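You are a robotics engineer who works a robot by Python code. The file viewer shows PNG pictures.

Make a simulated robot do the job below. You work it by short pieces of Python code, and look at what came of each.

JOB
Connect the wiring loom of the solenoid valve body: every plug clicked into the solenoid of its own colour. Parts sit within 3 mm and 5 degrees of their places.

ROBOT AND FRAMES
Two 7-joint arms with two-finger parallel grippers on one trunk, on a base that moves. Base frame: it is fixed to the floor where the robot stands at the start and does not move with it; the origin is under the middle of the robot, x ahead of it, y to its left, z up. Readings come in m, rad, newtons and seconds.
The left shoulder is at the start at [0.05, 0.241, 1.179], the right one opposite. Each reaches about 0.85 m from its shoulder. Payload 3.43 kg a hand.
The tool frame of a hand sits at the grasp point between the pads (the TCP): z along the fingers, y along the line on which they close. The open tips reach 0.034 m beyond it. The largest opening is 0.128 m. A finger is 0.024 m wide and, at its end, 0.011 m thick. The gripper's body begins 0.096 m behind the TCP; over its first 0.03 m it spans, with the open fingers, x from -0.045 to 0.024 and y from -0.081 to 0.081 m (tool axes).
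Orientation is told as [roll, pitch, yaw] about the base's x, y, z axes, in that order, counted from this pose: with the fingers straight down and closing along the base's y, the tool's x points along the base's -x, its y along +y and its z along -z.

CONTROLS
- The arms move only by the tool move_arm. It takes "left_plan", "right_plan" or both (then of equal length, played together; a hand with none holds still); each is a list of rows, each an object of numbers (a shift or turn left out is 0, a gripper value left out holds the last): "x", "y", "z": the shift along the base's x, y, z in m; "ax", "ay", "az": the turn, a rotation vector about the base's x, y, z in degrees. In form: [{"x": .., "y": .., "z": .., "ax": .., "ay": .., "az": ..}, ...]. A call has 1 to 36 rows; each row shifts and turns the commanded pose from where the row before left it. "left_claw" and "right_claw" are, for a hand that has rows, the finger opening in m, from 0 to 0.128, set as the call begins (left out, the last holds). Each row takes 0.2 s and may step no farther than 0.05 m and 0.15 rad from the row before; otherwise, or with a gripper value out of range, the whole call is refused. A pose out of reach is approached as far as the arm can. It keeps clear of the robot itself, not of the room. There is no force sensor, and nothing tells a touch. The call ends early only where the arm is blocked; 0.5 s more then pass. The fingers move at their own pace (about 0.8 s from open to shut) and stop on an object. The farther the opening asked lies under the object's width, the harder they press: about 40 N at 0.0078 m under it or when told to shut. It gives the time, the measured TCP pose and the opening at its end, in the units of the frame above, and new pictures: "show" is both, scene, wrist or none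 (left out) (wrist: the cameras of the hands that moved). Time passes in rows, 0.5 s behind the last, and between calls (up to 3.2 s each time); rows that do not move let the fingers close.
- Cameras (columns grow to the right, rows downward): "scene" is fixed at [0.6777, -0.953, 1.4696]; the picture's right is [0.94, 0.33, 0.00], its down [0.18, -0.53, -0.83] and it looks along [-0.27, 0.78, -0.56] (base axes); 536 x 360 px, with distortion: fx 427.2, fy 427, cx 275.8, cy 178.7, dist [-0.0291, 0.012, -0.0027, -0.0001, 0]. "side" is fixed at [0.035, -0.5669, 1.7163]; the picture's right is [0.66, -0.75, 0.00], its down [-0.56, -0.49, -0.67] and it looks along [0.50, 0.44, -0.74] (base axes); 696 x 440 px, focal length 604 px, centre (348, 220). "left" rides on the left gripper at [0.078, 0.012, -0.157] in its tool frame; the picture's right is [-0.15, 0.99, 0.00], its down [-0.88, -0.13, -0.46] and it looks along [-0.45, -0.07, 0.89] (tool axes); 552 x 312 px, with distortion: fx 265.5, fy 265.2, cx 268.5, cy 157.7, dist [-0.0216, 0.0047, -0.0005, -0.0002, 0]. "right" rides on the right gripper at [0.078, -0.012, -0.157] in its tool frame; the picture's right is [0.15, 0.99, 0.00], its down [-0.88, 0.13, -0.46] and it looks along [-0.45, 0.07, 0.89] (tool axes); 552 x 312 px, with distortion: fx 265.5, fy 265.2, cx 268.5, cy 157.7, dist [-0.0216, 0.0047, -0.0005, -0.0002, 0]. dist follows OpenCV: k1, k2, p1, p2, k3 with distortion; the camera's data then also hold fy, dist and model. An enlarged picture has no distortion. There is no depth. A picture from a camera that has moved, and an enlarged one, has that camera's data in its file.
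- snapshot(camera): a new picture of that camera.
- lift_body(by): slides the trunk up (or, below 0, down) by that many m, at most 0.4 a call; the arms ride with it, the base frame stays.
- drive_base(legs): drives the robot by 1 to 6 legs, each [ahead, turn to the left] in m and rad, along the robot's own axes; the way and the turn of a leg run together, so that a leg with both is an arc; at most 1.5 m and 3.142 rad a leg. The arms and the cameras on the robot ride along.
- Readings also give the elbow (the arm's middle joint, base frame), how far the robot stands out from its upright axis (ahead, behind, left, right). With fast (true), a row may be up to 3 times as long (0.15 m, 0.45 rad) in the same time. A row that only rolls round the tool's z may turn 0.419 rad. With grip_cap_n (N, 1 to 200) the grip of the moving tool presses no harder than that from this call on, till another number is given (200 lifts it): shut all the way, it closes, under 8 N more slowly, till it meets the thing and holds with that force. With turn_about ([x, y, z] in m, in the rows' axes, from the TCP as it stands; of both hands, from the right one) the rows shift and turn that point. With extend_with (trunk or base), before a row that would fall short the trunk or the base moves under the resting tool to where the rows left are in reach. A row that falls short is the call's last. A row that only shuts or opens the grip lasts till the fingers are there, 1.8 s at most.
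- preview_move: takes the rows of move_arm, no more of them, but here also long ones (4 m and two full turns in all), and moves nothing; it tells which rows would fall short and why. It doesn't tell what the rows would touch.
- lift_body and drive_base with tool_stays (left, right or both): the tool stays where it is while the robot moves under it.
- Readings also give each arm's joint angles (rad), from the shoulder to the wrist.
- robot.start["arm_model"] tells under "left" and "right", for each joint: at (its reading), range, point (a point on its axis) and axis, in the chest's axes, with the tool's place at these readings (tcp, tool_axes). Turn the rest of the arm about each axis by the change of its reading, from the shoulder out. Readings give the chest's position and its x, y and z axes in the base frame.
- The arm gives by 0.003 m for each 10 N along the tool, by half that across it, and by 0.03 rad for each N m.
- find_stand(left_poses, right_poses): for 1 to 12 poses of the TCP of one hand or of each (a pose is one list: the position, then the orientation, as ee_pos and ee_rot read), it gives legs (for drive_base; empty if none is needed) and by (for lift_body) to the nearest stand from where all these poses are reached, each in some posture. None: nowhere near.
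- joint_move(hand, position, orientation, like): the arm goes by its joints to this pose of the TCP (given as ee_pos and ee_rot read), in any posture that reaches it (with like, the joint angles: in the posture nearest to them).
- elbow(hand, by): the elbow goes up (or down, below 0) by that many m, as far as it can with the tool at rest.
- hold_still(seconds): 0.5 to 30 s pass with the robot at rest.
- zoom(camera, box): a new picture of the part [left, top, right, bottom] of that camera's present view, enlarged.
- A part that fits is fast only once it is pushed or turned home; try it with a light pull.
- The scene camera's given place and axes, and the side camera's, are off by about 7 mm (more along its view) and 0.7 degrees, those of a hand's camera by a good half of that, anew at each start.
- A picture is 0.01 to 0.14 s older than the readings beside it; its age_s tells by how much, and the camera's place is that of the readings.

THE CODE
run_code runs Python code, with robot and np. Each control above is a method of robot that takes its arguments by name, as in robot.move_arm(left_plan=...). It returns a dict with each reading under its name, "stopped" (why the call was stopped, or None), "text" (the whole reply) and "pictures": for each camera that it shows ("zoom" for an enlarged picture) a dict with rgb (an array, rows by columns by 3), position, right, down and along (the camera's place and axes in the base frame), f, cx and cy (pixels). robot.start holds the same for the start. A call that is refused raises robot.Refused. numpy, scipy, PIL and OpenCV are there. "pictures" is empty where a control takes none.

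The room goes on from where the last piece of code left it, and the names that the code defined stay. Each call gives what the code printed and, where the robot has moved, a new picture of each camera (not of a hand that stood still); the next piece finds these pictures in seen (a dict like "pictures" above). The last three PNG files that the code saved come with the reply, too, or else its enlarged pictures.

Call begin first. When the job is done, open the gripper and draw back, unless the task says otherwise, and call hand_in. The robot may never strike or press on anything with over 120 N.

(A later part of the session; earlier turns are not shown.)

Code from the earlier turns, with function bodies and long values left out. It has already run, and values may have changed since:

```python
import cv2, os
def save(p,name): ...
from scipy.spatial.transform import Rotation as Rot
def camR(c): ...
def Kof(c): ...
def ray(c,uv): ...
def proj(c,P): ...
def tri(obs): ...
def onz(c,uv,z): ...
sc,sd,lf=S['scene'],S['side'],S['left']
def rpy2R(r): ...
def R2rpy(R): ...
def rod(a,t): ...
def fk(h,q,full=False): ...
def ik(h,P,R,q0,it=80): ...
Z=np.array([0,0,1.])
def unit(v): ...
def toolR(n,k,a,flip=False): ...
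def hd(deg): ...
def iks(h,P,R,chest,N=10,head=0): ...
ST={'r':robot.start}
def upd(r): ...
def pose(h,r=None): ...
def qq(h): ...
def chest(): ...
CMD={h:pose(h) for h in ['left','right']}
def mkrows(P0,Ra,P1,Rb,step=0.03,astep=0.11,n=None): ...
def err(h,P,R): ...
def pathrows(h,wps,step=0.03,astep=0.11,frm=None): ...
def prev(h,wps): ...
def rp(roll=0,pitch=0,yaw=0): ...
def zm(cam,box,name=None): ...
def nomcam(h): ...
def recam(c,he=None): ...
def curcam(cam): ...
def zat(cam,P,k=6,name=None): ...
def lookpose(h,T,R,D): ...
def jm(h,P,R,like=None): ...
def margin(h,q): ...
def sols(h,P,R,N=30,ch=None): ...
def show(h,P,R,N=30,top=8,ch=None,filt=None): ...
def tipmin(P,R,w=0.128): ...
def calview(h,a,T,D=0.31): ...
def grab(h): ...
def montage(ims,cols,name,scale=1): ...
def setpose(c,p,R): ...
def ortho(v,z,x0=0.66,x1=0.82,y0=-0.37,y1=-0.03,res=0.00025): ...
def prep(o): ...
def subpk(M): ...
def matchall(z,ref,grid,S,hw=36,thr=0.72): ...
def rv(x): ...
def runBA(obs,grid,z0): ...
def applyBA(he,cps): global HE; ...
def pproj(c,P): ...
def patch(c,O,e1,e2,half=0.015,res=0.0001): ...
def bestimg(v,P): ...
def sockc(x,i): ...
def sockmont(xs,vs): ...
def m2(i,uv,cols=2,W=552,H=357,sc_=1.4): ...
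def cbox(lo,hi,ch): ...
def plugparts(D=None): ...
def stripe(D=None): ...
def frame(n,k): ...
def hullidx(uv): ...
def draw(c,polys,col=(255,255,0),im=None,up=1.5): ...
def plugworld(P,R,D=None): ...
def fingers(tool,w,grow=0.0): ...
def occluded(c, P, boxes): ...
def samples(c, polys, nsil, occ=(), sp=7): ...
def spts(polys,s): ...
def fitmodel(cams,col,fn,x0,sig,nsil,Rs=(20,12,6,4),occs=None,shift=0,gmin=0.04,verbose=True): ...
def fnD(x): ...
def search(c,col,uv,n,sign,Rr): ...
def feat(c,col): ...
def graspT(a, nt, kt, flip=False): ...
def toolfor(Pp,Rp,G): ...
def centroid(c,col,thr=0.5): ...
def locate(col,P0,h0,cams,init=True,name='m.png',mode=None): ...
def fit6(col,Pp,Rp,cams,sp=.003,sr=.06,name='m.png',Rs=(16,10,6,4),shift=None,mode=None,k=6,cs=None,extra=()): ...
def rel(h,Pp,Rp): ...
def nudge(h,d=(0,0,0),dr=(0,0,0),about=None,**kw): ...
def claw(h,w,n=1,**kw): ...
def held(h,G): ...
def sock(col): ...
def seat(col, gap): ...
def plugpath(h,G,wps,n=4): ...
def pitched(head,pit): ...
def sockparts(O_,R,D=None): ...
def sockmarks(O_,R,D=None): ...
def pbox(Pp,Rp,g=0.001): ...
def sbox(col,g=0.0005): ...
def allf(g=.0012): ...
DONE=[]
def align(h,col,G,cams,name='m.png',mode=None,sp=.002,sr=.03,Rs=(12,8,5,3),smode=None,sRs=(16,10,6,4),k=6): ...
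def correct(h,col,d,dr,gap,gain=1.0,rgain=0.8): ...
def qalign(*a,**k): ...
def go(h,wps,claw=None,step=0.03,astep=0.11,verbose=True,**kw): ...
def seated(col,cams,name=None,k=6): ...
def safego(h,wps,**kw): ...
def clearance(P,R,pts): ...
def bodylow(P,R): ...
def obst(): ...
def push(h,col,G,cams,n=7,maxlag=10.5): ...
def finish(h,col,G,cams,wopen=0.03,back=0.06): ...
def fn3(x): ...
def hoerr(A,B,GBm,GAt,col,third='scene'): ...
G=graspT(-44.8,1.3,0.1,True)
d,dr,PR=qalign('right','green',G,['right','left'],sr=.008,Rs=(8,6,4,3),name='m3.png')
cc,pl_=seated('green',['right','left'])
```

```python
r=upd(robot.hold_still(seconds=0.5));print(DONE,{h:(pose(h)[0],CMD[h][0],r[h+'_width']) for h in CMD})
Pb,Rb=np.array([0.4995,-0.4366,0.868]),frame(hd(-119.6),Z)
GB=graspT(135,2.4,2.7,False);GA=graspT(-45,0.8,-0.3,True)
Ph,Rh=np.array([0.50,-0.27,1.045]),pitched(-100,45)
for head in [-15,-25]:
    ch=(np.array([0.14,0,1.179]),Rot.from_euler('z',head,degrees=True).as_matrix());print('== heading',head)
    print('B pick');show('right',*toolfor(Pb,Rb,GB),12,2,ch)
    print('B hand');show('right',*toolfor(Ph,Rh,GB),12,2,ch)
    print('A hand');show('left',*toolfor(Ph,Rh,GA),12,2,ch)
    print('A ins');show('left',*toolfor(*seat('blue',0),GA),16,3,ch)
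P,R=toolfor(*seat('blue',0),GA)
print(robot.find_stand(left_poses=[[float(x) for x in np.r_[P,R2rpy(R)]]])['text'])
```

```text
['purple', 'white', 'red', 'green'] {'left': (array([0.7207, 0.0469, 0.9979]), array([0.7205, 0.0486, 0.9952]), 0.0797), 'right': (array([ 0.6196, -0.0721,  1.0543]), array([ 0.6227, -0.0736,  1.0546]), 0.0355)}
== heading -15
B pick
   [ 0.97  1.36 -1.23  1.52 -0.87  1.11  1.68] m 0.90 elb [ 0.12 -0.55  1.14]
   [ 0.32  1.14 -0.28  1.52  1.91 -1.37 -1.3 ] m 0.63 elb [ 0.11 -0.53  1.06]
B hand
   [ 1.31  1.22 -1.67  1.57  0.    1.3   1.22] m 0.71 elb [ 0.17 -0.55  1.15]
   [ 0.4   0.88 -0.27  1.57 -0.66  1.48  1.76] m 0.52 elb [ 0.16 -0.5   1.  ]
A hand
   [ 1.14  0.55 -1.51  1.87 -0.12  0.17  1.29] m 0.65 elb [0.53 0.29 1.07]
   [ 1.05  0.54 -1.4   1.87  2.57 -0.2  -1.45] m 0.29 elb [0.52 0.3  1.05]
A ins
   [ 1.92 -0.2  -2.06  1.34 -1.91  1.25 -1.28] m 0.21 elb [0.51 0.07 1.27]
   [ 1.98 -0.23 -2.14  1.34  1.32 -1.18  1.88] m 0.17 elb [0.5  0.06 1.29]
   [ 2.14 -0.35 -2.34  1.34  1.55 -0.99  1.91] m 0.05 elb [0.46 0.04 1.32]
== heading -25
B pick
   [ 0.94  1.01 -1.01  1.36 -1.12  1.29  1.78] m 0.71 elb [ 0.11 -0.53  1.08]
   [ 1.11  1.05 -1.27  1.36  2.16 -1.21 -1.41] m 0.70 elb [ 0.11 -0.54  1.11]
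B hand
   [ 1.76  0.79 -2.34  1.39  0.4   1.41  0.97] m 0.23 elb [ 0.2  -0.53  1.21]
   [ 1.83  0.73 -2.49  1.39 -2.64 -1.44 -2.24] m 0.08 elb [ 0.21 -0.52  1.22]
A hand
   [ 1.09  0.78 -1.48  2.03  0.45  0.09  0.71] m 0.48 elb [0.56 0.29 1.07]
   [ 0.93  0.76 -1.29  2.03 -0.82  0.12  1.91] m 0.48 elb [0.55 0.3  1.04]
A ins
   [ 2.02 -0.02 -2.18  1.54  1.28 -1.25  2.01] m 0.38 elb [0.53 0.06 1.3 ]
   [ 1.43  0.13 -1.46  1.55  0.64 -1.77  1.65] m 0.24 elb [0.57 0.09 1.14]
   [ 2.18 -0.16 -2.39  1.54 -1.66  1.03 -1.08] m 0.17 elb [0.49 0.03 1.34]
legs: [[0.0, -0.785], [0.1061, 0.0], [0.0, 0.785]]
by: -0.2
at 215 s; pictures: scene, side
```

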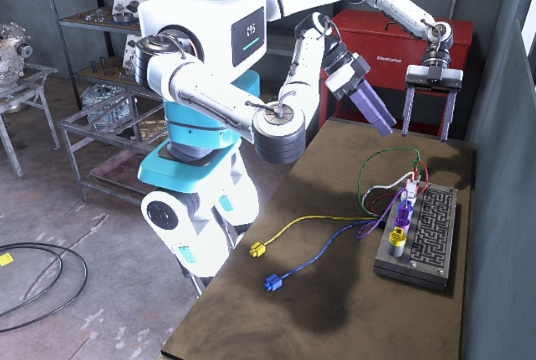

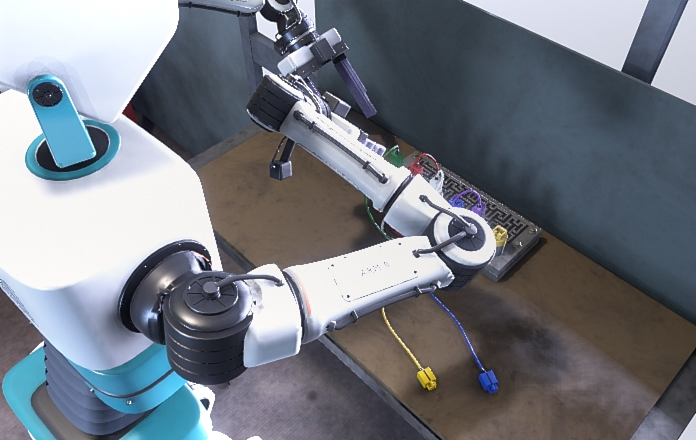

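```python
safego('left',[([0.68,0.12,1.07],rp(0,-45,-88)),([0.55,0.15,1.11],rp(0,-45,-70))])
safego('right',[([0.6,-0.12,1.09],rp(0,-35,0)),([0.56,-0.36,1.08],rp(0,-10,40))])
sc0=recam(dict(sc,cam='scene'));sd0=recam(dict(sd,cam='side'))
for uv in[(152,340),(131,338),(150,320),(170,345)]: print('wheel',onz(sc0,uv,0.1),onz(sc0,uv,0.2))
print('knee',onz(sc0,(180,290),0.3),onz(sc0,(190,265),0.5))
print('leg foot',onz(sd0,(226,382),0.0))
print(ST['r']['stands out'])
```

```text
every row is in reach
left at [0.5527 0.1517 1.1067] err mm [ 2.7  1.7 -3.3] deg [-0.27 -0.19  0.07] w 0.0797 q [ 2.48  1.18 -2.26  2.15 -0.86  0.83  2.62]
every row is in reach
right at [ 0.5594 -0.3614  1.0792] err mm [-0.6 -1.4 -0.8] deg [0.62 0.49 0.13] w 0.0355 q [ 1.52  1.27 -1.06  1.87  1.72 -1.84 -0.06]
wheel [-0.0575 -0.1833  0.1   ] [-0.0034 -0.2396  0.2   ]
wheel [-0.1351 -0.202   0.1   ] [-0.0754 -0.2568  0.2   ]
wheel [-0.1135 -0.1087  0.1   ] [-0.0553 -0.1704  0.2   ]
wheel [ 0.0156 -0.1797  0.1   ] [ 0.0643 -0.2362  0.2   ]
knee [ 0.0318 -0.086   0.3   ] [ 0.1222 -0.1348  0.5   ]
leg foot [0.4389 0.2889 0.    ]
[0.471, 0.28, 0.593, 0.599]
at 220 s; pictures: scene, right, left, side
```

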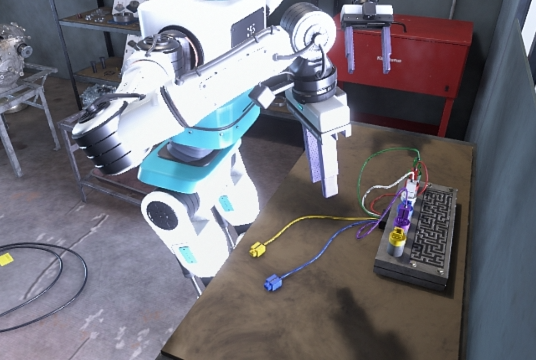

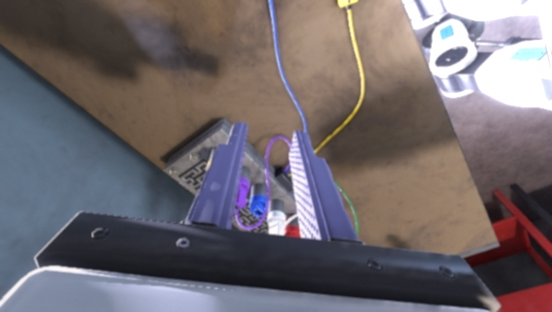

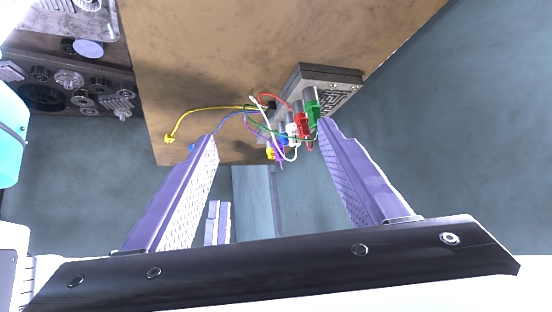

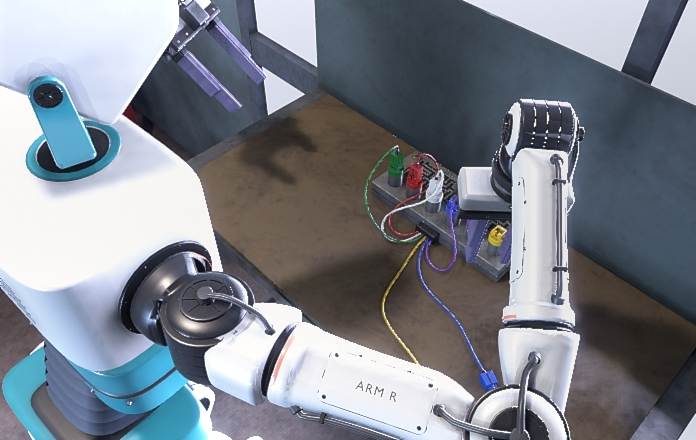

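```python
r=upd(robot.drive_base(legs=[[0,-0.384]]));print(r['robot x, y, heading'],r['chest position'])
CMD={h:pose(h) for h in CMD};print(CMD['left'][0],CMD['right'][0])
w=lookpose('right',Pb,rp(0,10,60),0.28);print(w[0],tipmin(*w,0.06))
safego('right',[(w[0]+[0,0,0.04],w[1]),w],claw=0.05)
Pb,Rb=locate('blue',Pb,-119.6,['right'])
P,R=toolfor(Pb,Rb,GB);print(bodylow(P,R))
t=prev('right',[(P+[0,0,0.04],R),(P,R)])
```

```text
[0.1369, -0.0029, -0.375] [0.1392, -0.0002, 1.1791]
[ 0.5801 -0.0096  1.1089] [ 0.3962 -0.4897  1.0804]
[ 0.4908 -0.4654  0.9617] 0.9261653525044192
every row is in reach
right at [ 0.4883 -0.4659  0.9597] err mm [-2.5 -0.5 -2. ] deg [0.21 0.07 0.13] w 0.0495 q [ 1.54  0.84 -1.5   1.6   1.45 -1.76 -0.68]
fit [(103, 0.42)] shifts [-0. -0.]
blue [   0.4992   -0.4379    0.8694 -120.6955]
(np.float64(0.9208431960775656), np.float64(0.5369549210498963))
every row is in reach
at 224 s; pictures: scene, right, left, side, m.png
```

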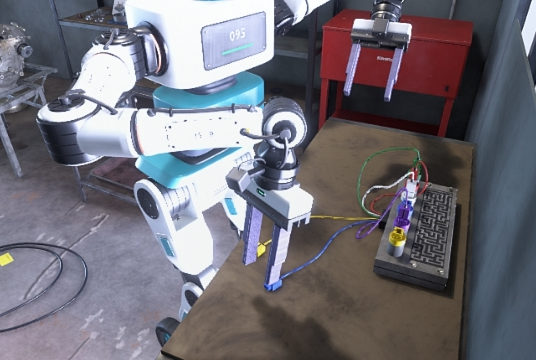

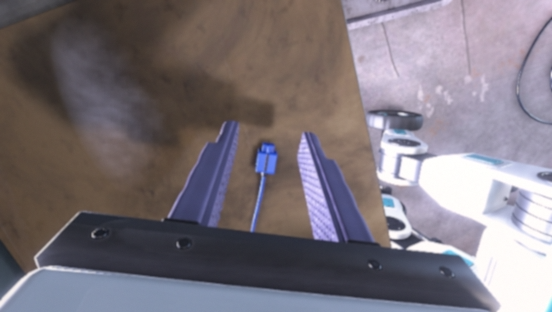

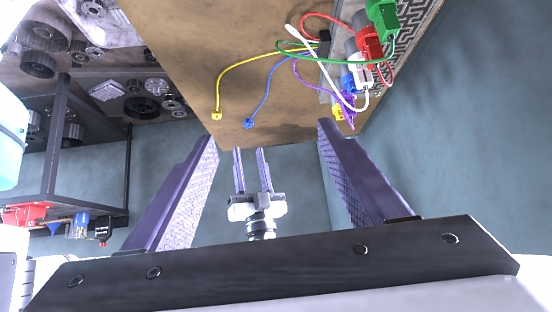

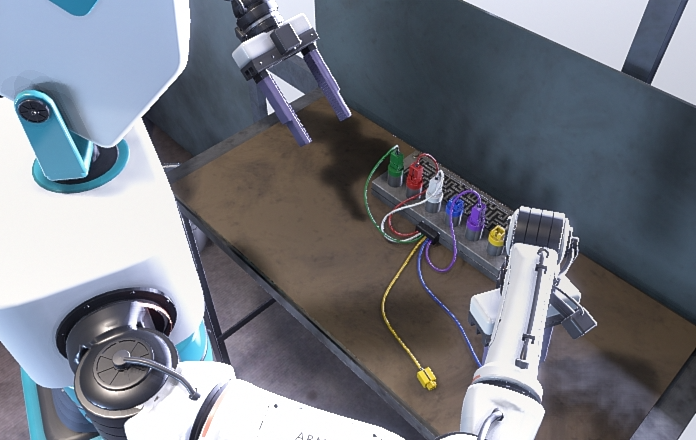

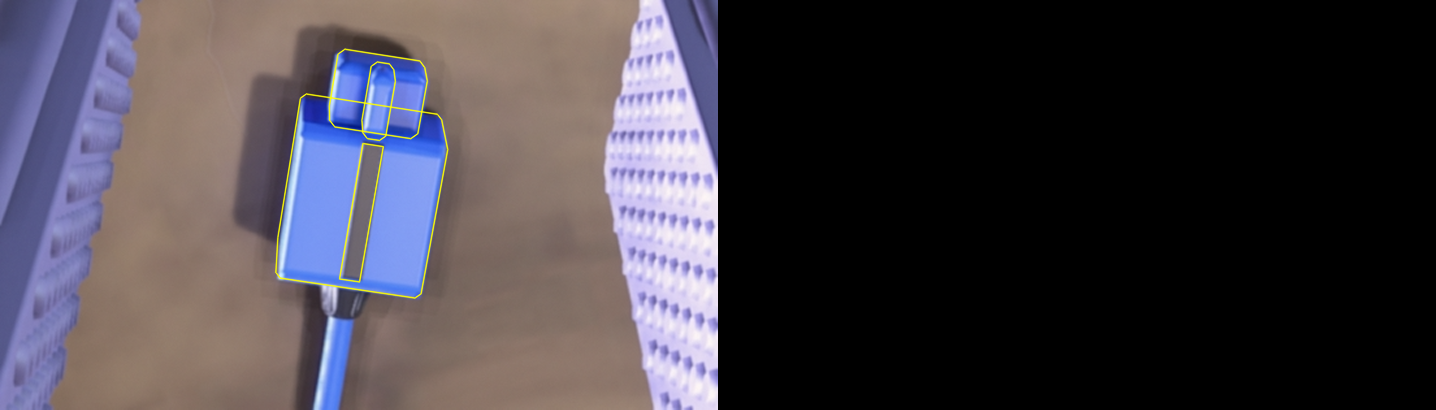

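```python
Pb=np.array([0.4994,-0.4373,0.8683]);Rb=frame(hd(-120.2),Z);P,R=toolfor(Pb,Rb,GB)
go('right',[(P+[0,0,0.04],R)],claw=0.04,step=0.02,astep=0.08)
go('right',(P+[0,0,0.008],R),step=0.012)
Pb,Rb=fit6('blue',Pb,Rb,['right','left'],sp=[.0012,.0012,.0015],sr=[.002,.002,.02],shift=[0,.002]);print(Pb);Gm=rel('right',Pb,Rb)
```

```text
right at [ 0.4852 -0.4613  0.9346] err mm [-0.9 -1.1 -0.4] deg [0.04 0.12 0.08] w 0.0395 q [ 1.1   1.19 -1.2   1.47  2.17 -1.23 -1.33]
right at [ 0.486  -0.4608  0.9017] err mm [-0.1 -0.6 -1.3] deg [-0.15  0.13 -0.17] w 0.0395 q [ 1.08  1.17 -1.26  1.44  2.19 -1.18 -1.4 ]
fit [(91, 0.57), (26, 0.39)] shifts [ 0.  -0.   2.6 -1.8]
blue dp [2.63 1.   0.43] dr [-0.03  0.01  0.36]
[ 0.502  -0.4363  0.8687]
right tip in plug frame (n,s,k) mm [ 5.28 -1.51  8.85] a 134.84 y axis [-0.009 -1.     0.001]
at 228 s; pictures: scene, right, side, m.png
```

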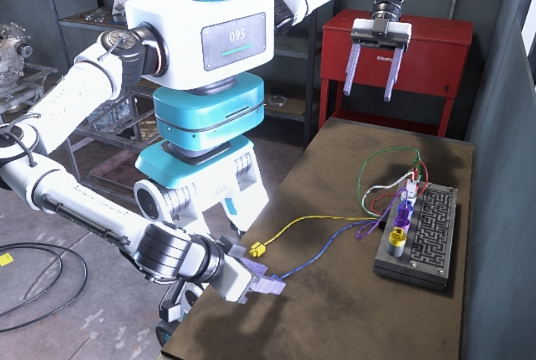

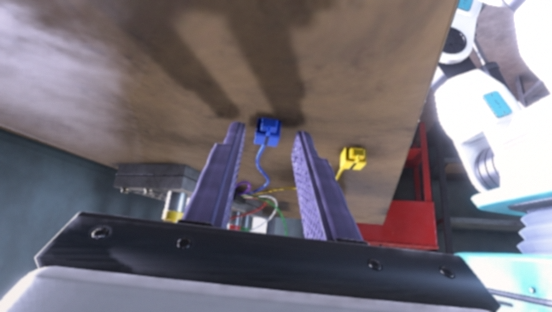

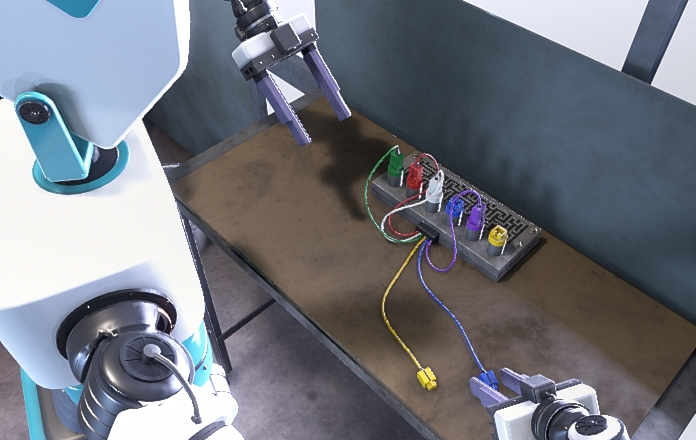

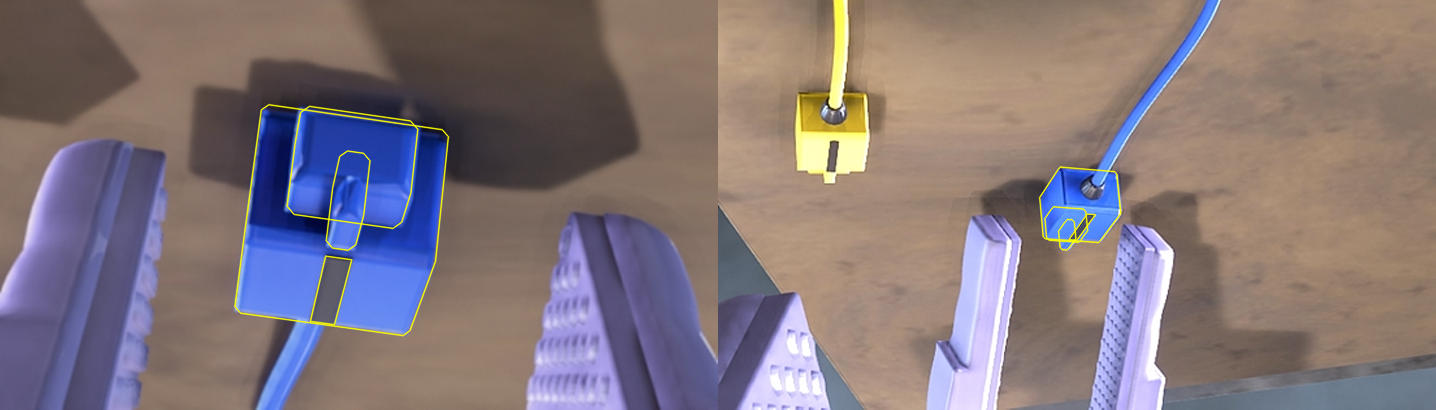

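```python
nudge('right',Rb@np.array([-0.0012,0.0014,-0.0063]),claw=0.028,step=0.004)
claw('right',0.0,4)
Pb,Rb=fit6('blue',Pb-[0.0007,0.0012,0.0004],Rb,['right','left'],sp=[.0015,.0015,.0015],sr=[.005,.005,.02],shift=[0,.002]);print(Pb);GRb=rel('right',Pb,Rb)
wps=plugpath('right',GRb,[(Pb+[0.006,0.012,0.03],pitched(-120,2)),([0.5,-0.36,0.97],pitched(-112,15)),(Ph,Rh)])
t=prev('right',wps)
```

```text
right at [ 0.4875 -0.4605  0.8956] err mm [-0.4 -0.7 -1.1] deg [-0.01 -0.09 -0.12] w 0.0276 q [ 1.07  1.16 -1.26  1.42  2.19 -1.16 -1.41]
right width 0.0177
fit [(34, 0.41), (20, 0.55)] shifts [-0.   0.   1.1 -1.1]
blue dp [-0.65  0.37  0.24] dr [-0.03 -0.01 -0.06]
[ 0.5007 -0.4371  0.8686]
right tip in plug frame (n,s,k) mm [2.86 0.49 2.9 ] a 135.09 y axis [-0.007 -1.    -0.001]
every row is in reach
at 231 s; pictures: scene, right, side, m.png
```

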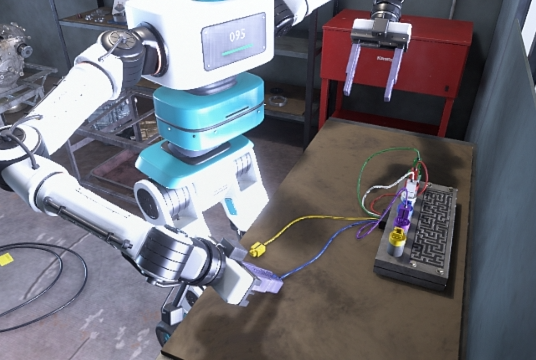

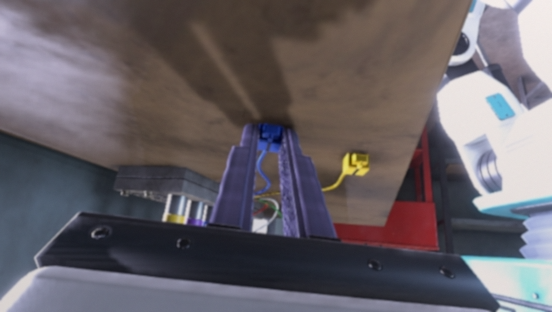

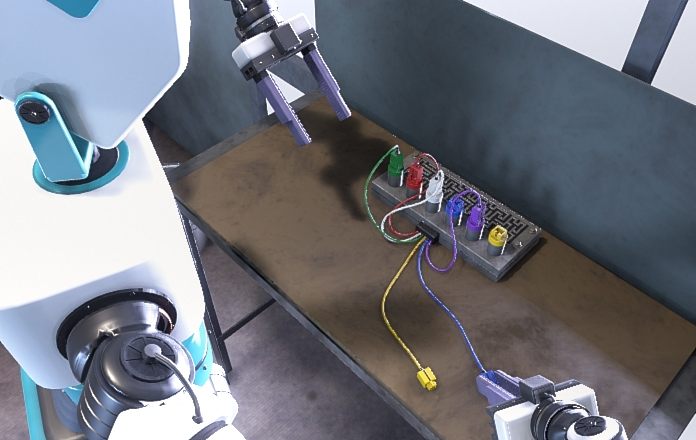

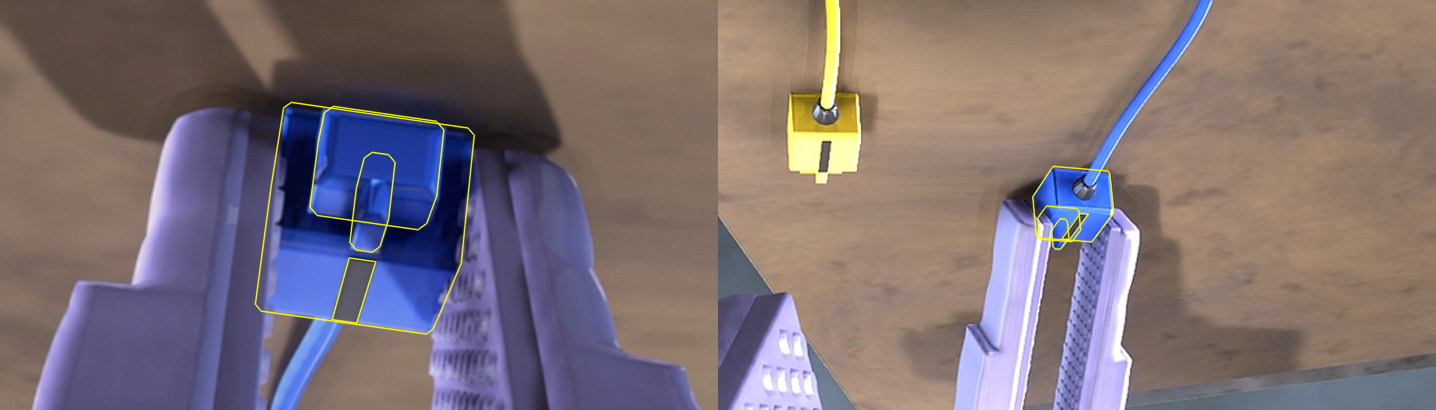

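```python
go('right',wps,step=0.015,astep=0.06)
def cablepts(col,box=((0.5,0.76),(-0.33,-0.02),(0.86,1.05)),res=0.003,cams=('scene','side')):
    g=np.stack(np.meshgrid(*[np.arange(a,b,res) for a,b in box],indexing='ij'),-1).reshape(-1,3);ok=np.ones(len(g),bool)
    for cam in cams:
        c=zat(cam,[0.64,-0.17,0.94],2.6);F=feat(c,col);m=cv2.dilate((F>0.3).astype(np.uint8),np.ones((5,5),np.uint8))
        uv=np.round(pproj(c,g)).astype(int);H,W=m.shape;i=(uv[:,0]>=0)&(uv[:,0]<W)&(uv[:,1]>=0)&(uv[:,1]<H);o=np.zeros(len(g),bool);o[i]=m[uv[i,1],uv[i,0]]>0;ok&=o
    return g[ok]
GP=cablepts('green');print(len(GP),GP[GP[:,0].argmin()],GP[GP[:,2].argmax()])
Pb,Rb=held('right',GRb)
P,R=toolfor(Pb,Rb,GA);print(P,R[:,2],bodylow(P,R),[round(clearance(P-s*R[:,2],R,GP),3) for s in(0,.025,.05,.1)])
wps=[(P-0.11*R[:,2]+[0,0,0.04],rv([0.35,0,0])@R),(P-0.05*R[:,2],R)]
t=prev('left',wps+[(P,R)])
```

```text
right at [ 0.4932 -0.3088  1.0436] err mm [-0.5 -1.3 -1.4] deg [ 0.08 -0.24 -0.09] w 0.0177 q [ 0.84  0.94 -0.92  1.46  2.74 -1.38 -1.59]
2031 [ 0.602 -0.153  0.899] [ 0.644 -0.147  1.019]
[ 0.5055 -0.2381  1.043 ] [-0.1751 -0.9845 -0.0021] (np.float64(0.9381535519932508), np.float64(0.6142188328473139)) [np.float64(0.028), np.float64(0.028), np.float64(0.034), np.float64(0.048)]
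every row is in reach
at 235 s; pictures: scene, right, side, 537_zoom.png, 538_zoom.png
```

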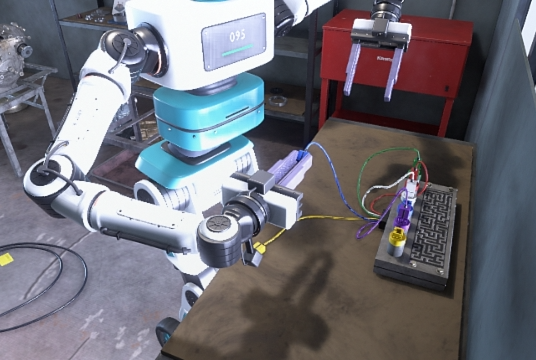

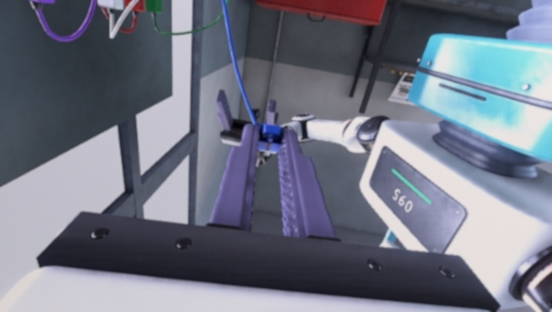

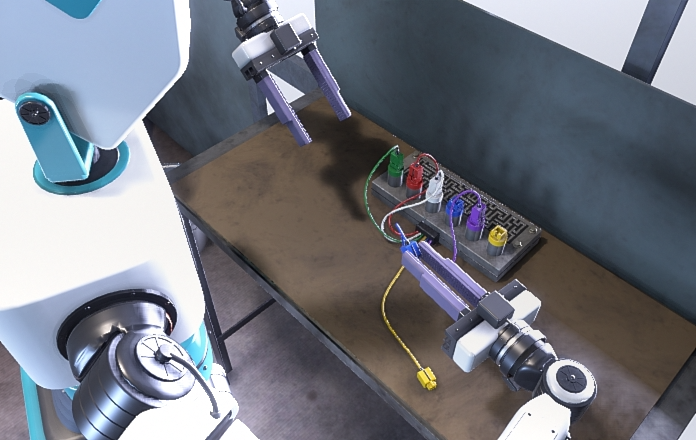

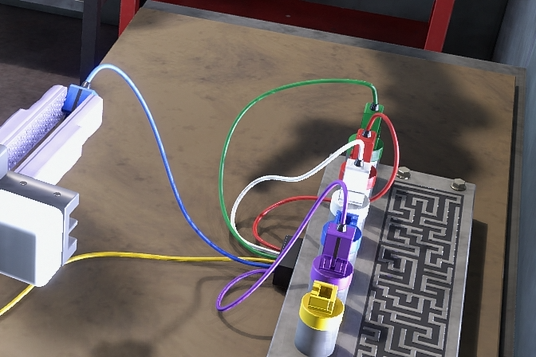

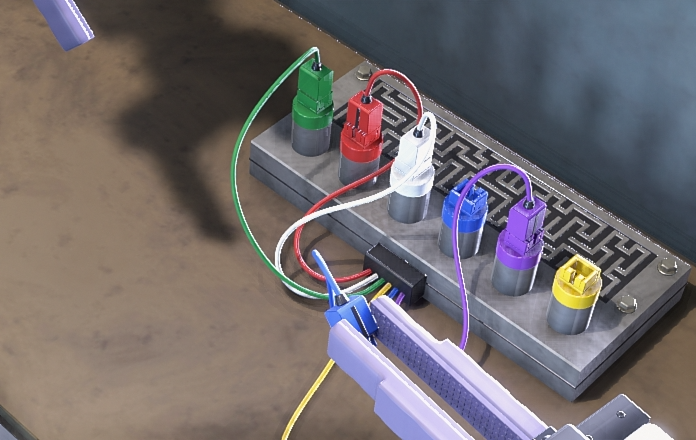

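```python
go('left',wps,claw=0.085,step=0.02,astep=0.08)
dd,ddr,R=hoerr('left','right',GRb,GA,'blue',None);print(dd,ddr)
Pb,Rb=held('right',GRb)
montage([zat('side',Pb+[0.01,0.03,0],4),zat('scene',Pb+[0.01,0.03,0],4)],2,'m2.png',1.3)
```

```text
left at [ 0.5154 -0.1891  1.0429] err mm [ 1.2 -0.2 -0.2] deg [-0.09  0.2   0.09] w 0.0847 q [ 0.92  0.84 -1.28  2.05 -0.49  0.22  1.59]
fit [(43, 0.68), (16, 0.53)] shifts [-0.   0.  -2.4  0.2]
blue dp [ 2.05 -3.66  0.22] dr [-0.03  0.   -0.3 ]
right tip in plug frame (n,s,k) mm [ 0.75 -2.17  0.45] a 135.12 y axis [-0.004 -1.     0.003]
left tip in plug frame (n,s,k) mm [-36.58  -1.79 -38.22] a -45.25 y axis [-0.007  1.    -0.004]
[-0.0076 -0.0527  0.0003] [ 0.2673  0.0808 -0.4533]
at 238 s; pictures: scene, right, left, side, m.png, m2.png
```

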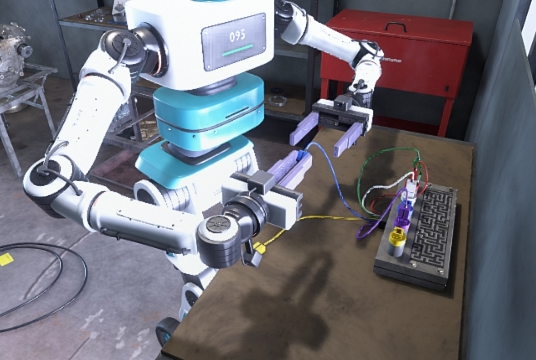

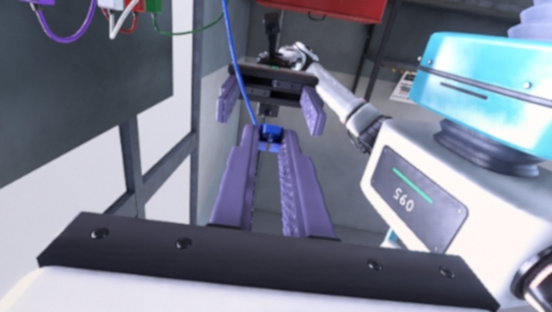

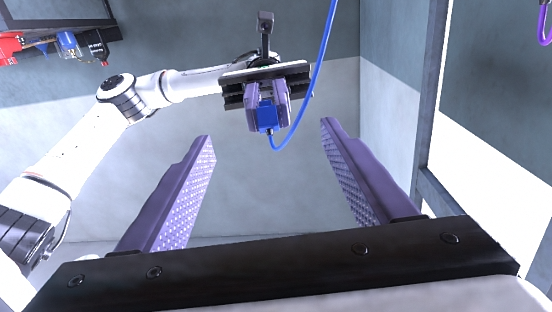

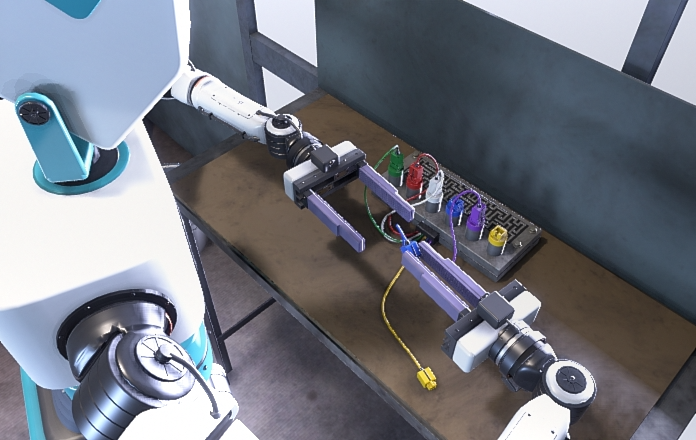

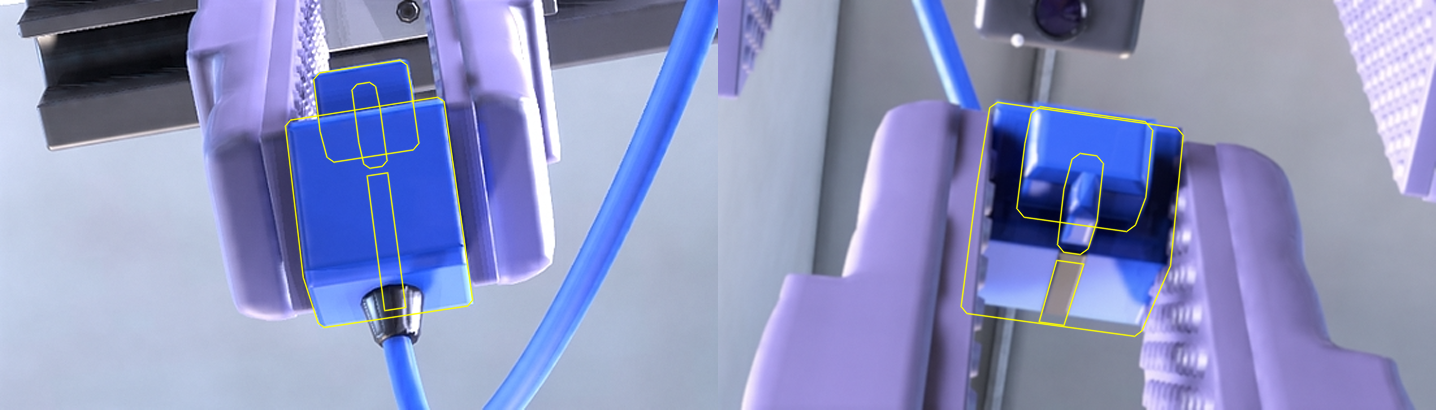

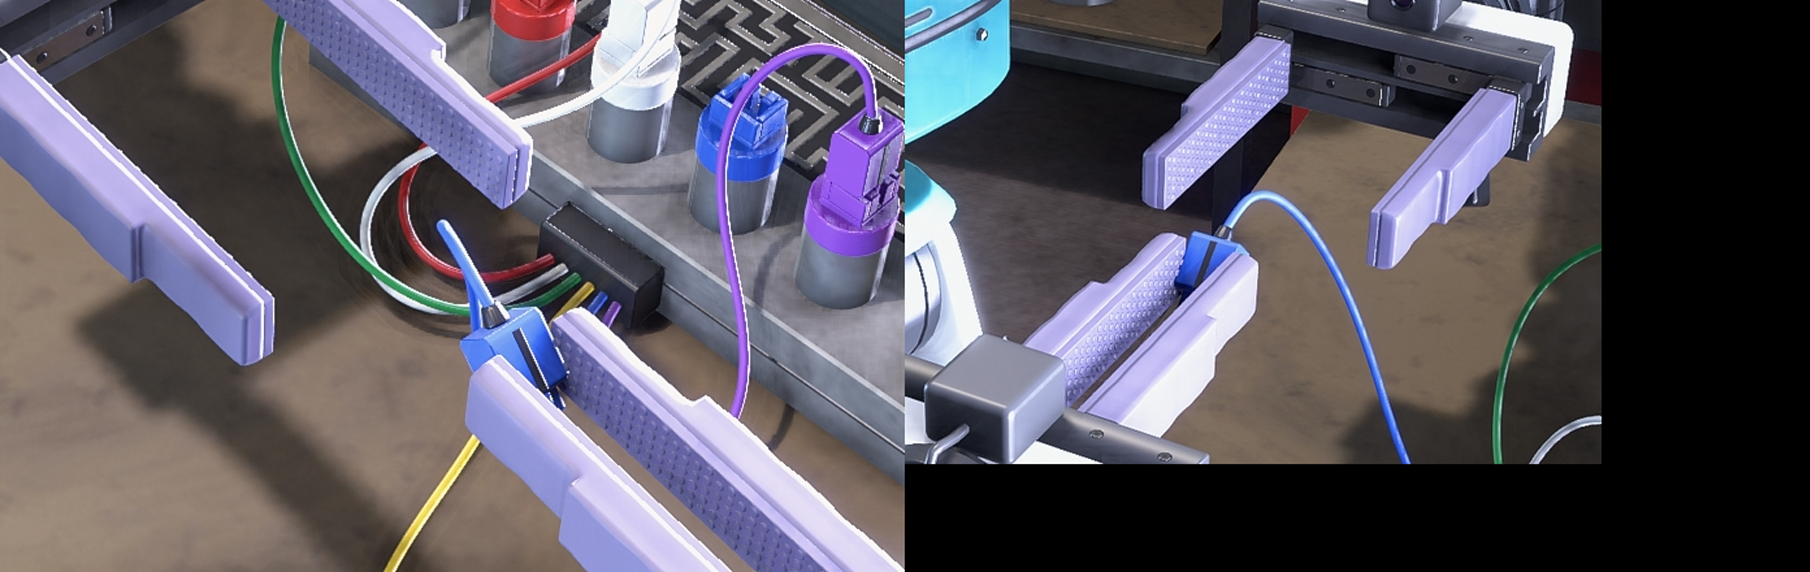

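```python
Pb,Rb=held('right',GRb)
c=zat('right',Pb,8);cl=zat('left',Pb,9)
montage([draw(c,[]),draw(c,plugworld(Pb,Rb)),draw(cl,[]),draw(cl,plugworld(Pb,Rb))],2,'m.png')
```

```text
at 238 s; pictures: m.png
```

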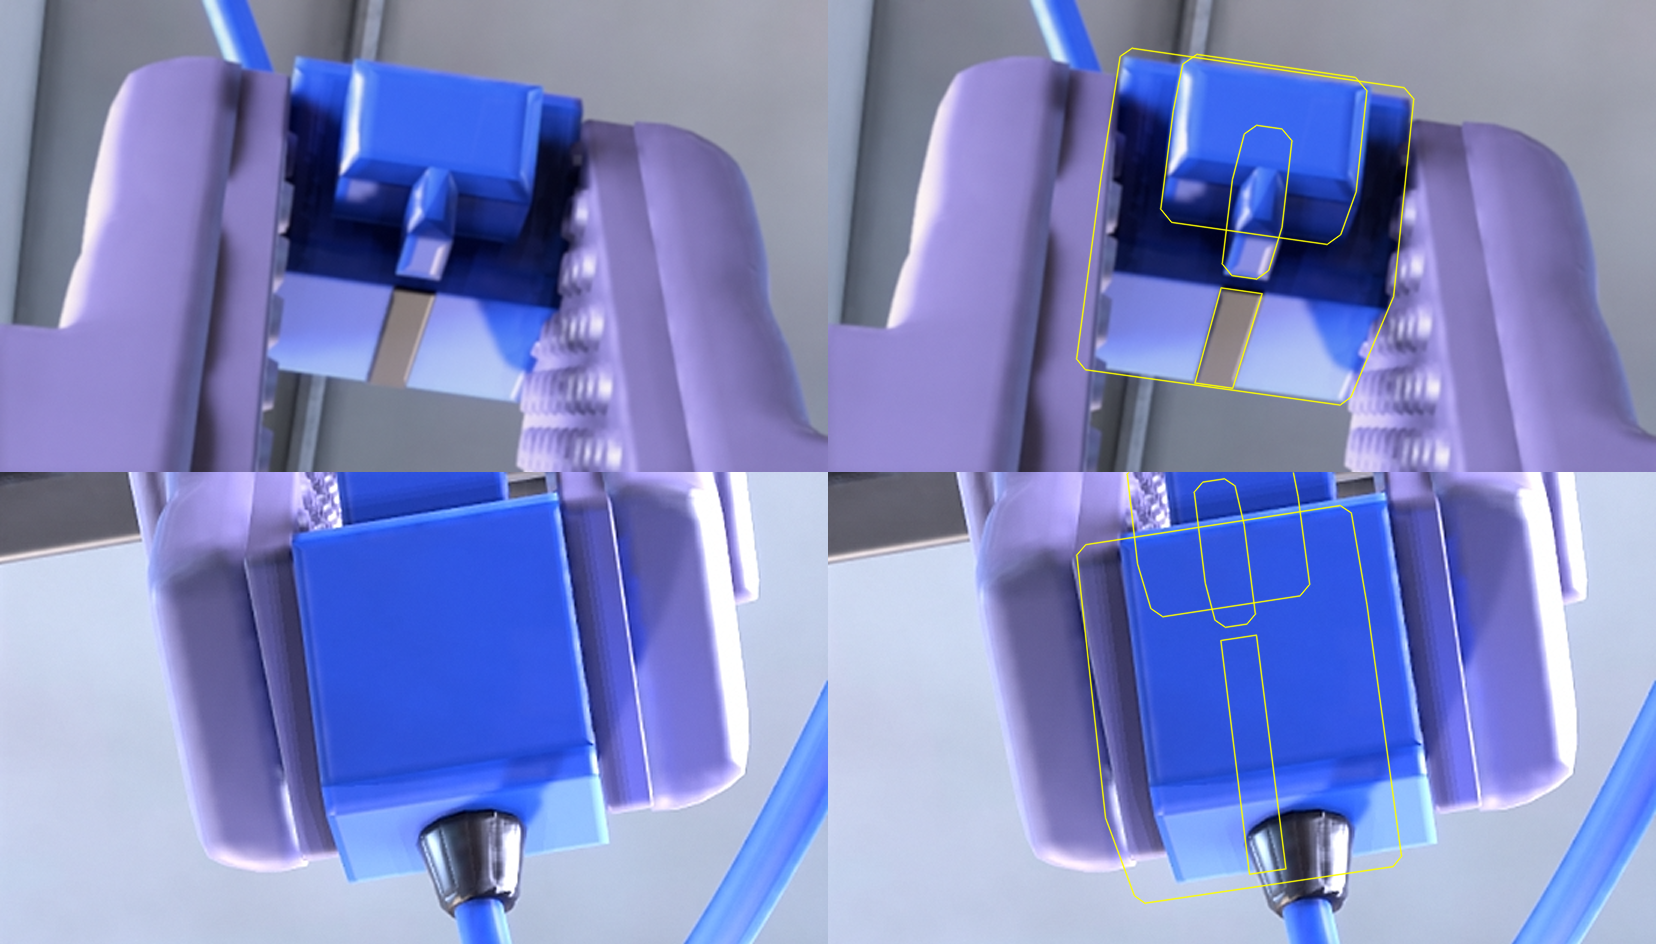

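```python
nudge('left',dd-0.012*R[:,2],0.7*ddr,step=0.01)
claw('left',0.03,4)
dd,ddr,R=hoerr('left','right',GRb,GA,'blue',None);print(dd,ddr)
Pb,Rb=held('right',GRb)
cs_=[zat('side',Pb,8),zat('scene',Pb,8)]
montage([draw(c,[],up=1.3) for c in cs_],2,'m2.png')
```

```text
left at [ 0.5077 -0.2304  1.0424] err mm [-1.1 -0.6 -1. ] deg [-0.25  0.19  0.07] w 0.0847 q [ 1.    0.71 -1.36  1.98 -0.5   0.16  1.61]
left width 0.0296
fit [(60, 1.39), (32, 0.36)] shifts [-0.  -0.  -1.   0.6]
blue dp [ 0.62 -2.2  -0.1 ] dr [ 0.03  0.07 -0.43]
right tip in plug frame (n,s,k) mm [ 1.35 -0.49  1.51] a 135.07 y axis [-0.001 -1.     0.004]
left tip in plug frame (n,s,k) mm [-6.25  0.2  -7.93] a -45.32 y axis [-0.005  1.     0.   ]
[-0.002  -0.0102  0.0006] [ 0.3462  0.134  -0.1766]
at 241 s; pictures: scene, left, side, m.png, m2.png
```

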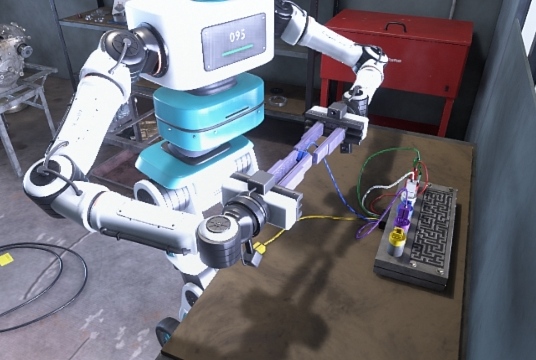

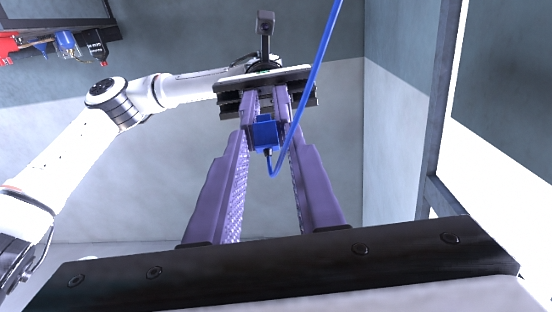

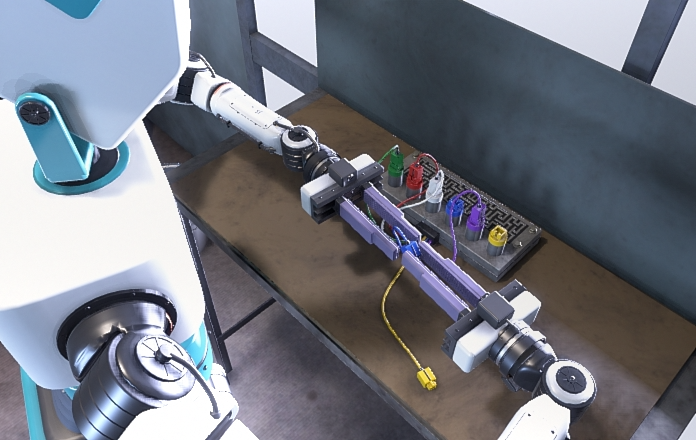

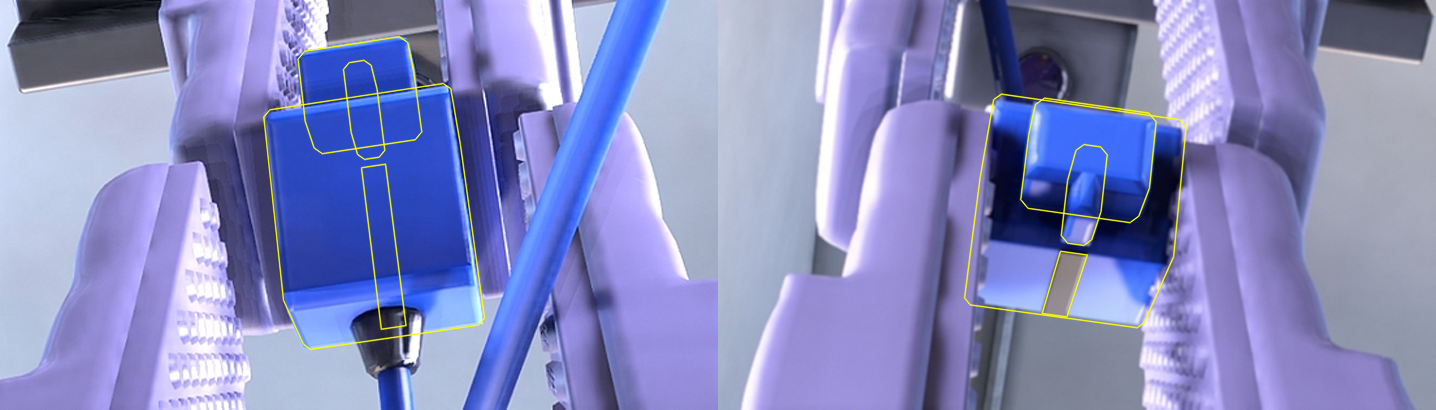

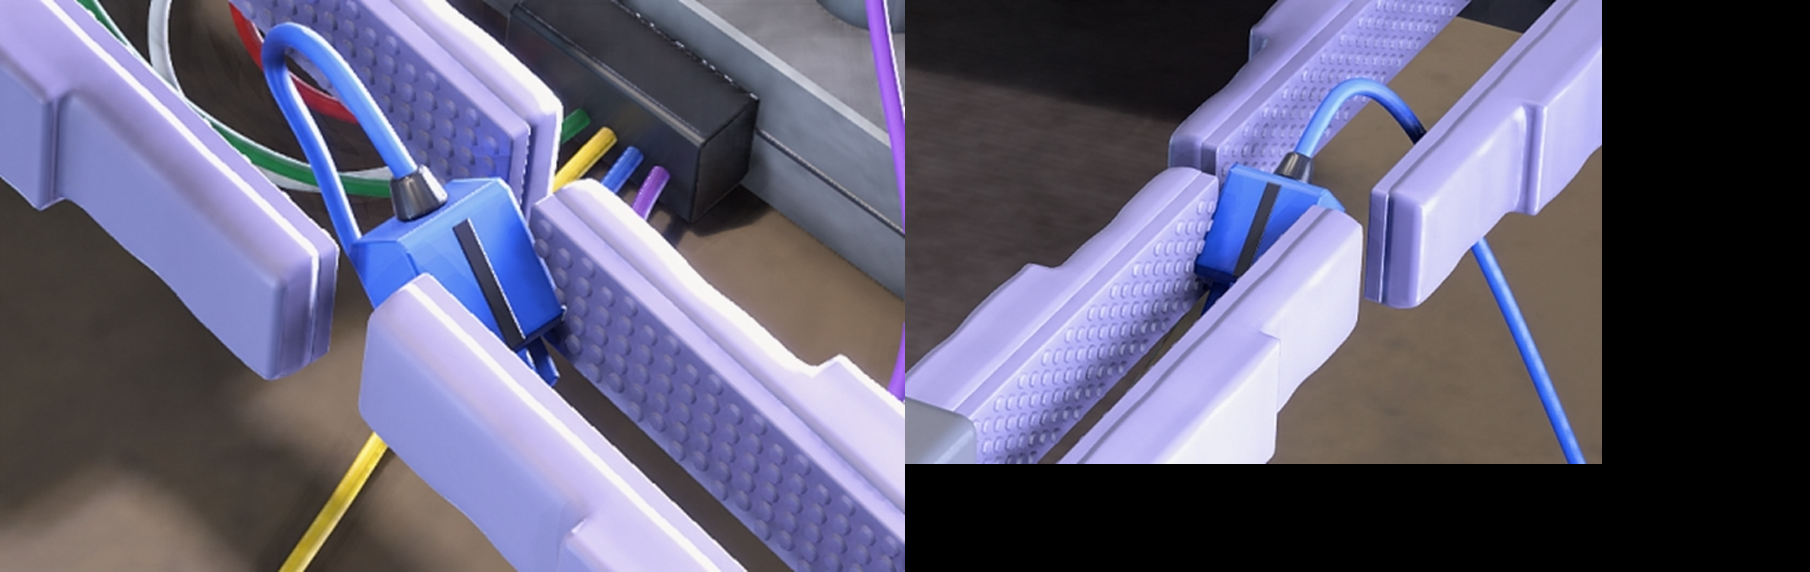

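```python
nudge('left',dd-0.0022*R[:,2],0.5*ddr,step=0.003)
claw('left',0.024,3)
dd,ddr,R=hoerr('left','right',GRb,GA,'blue',None);print(dd,ddr)
Pb,Rb=held('right',GRb)
cs_=[zat('side',Pb,10),zat('scene',Pb,10)]
montage([draw(c,[],up=1.3) for c in cs_],2,'m2.png')
```

```text
left at [ 0.5068 -0.2378  1.043 ] err mm [-0.4  0.1 -1. ] deg [-0.01  0.24  0.11] w 0.0296 q [ 1.03  0.69 -1.39  1.96 -0.5   0.14  1.63]
left width 0.0236
fit [(57, 0.35), (31, 0.34)] shifts [-0.  -0.  -1.5  0.5]
blue dp [ 1.27 -0.92  0.49] dr [ 0.09  0.17 -0.38]
right tip in plug frame (n,s,k) mm [ 2.73 -0.9   2.07] a 135.03 y axis [-0.    -1.     0.002]
left tip in plug frame (n,s,k) mm [ 0.25 -0.07 -1.56] a -44.88 y axis [-0.002  1.    -0.   ]
[-0.0001 -0.0013  0.0004] [-0.1118  0.0714 -0.0849]
at 243 s; pictures: scene, left, side, m.png, m2.png
```

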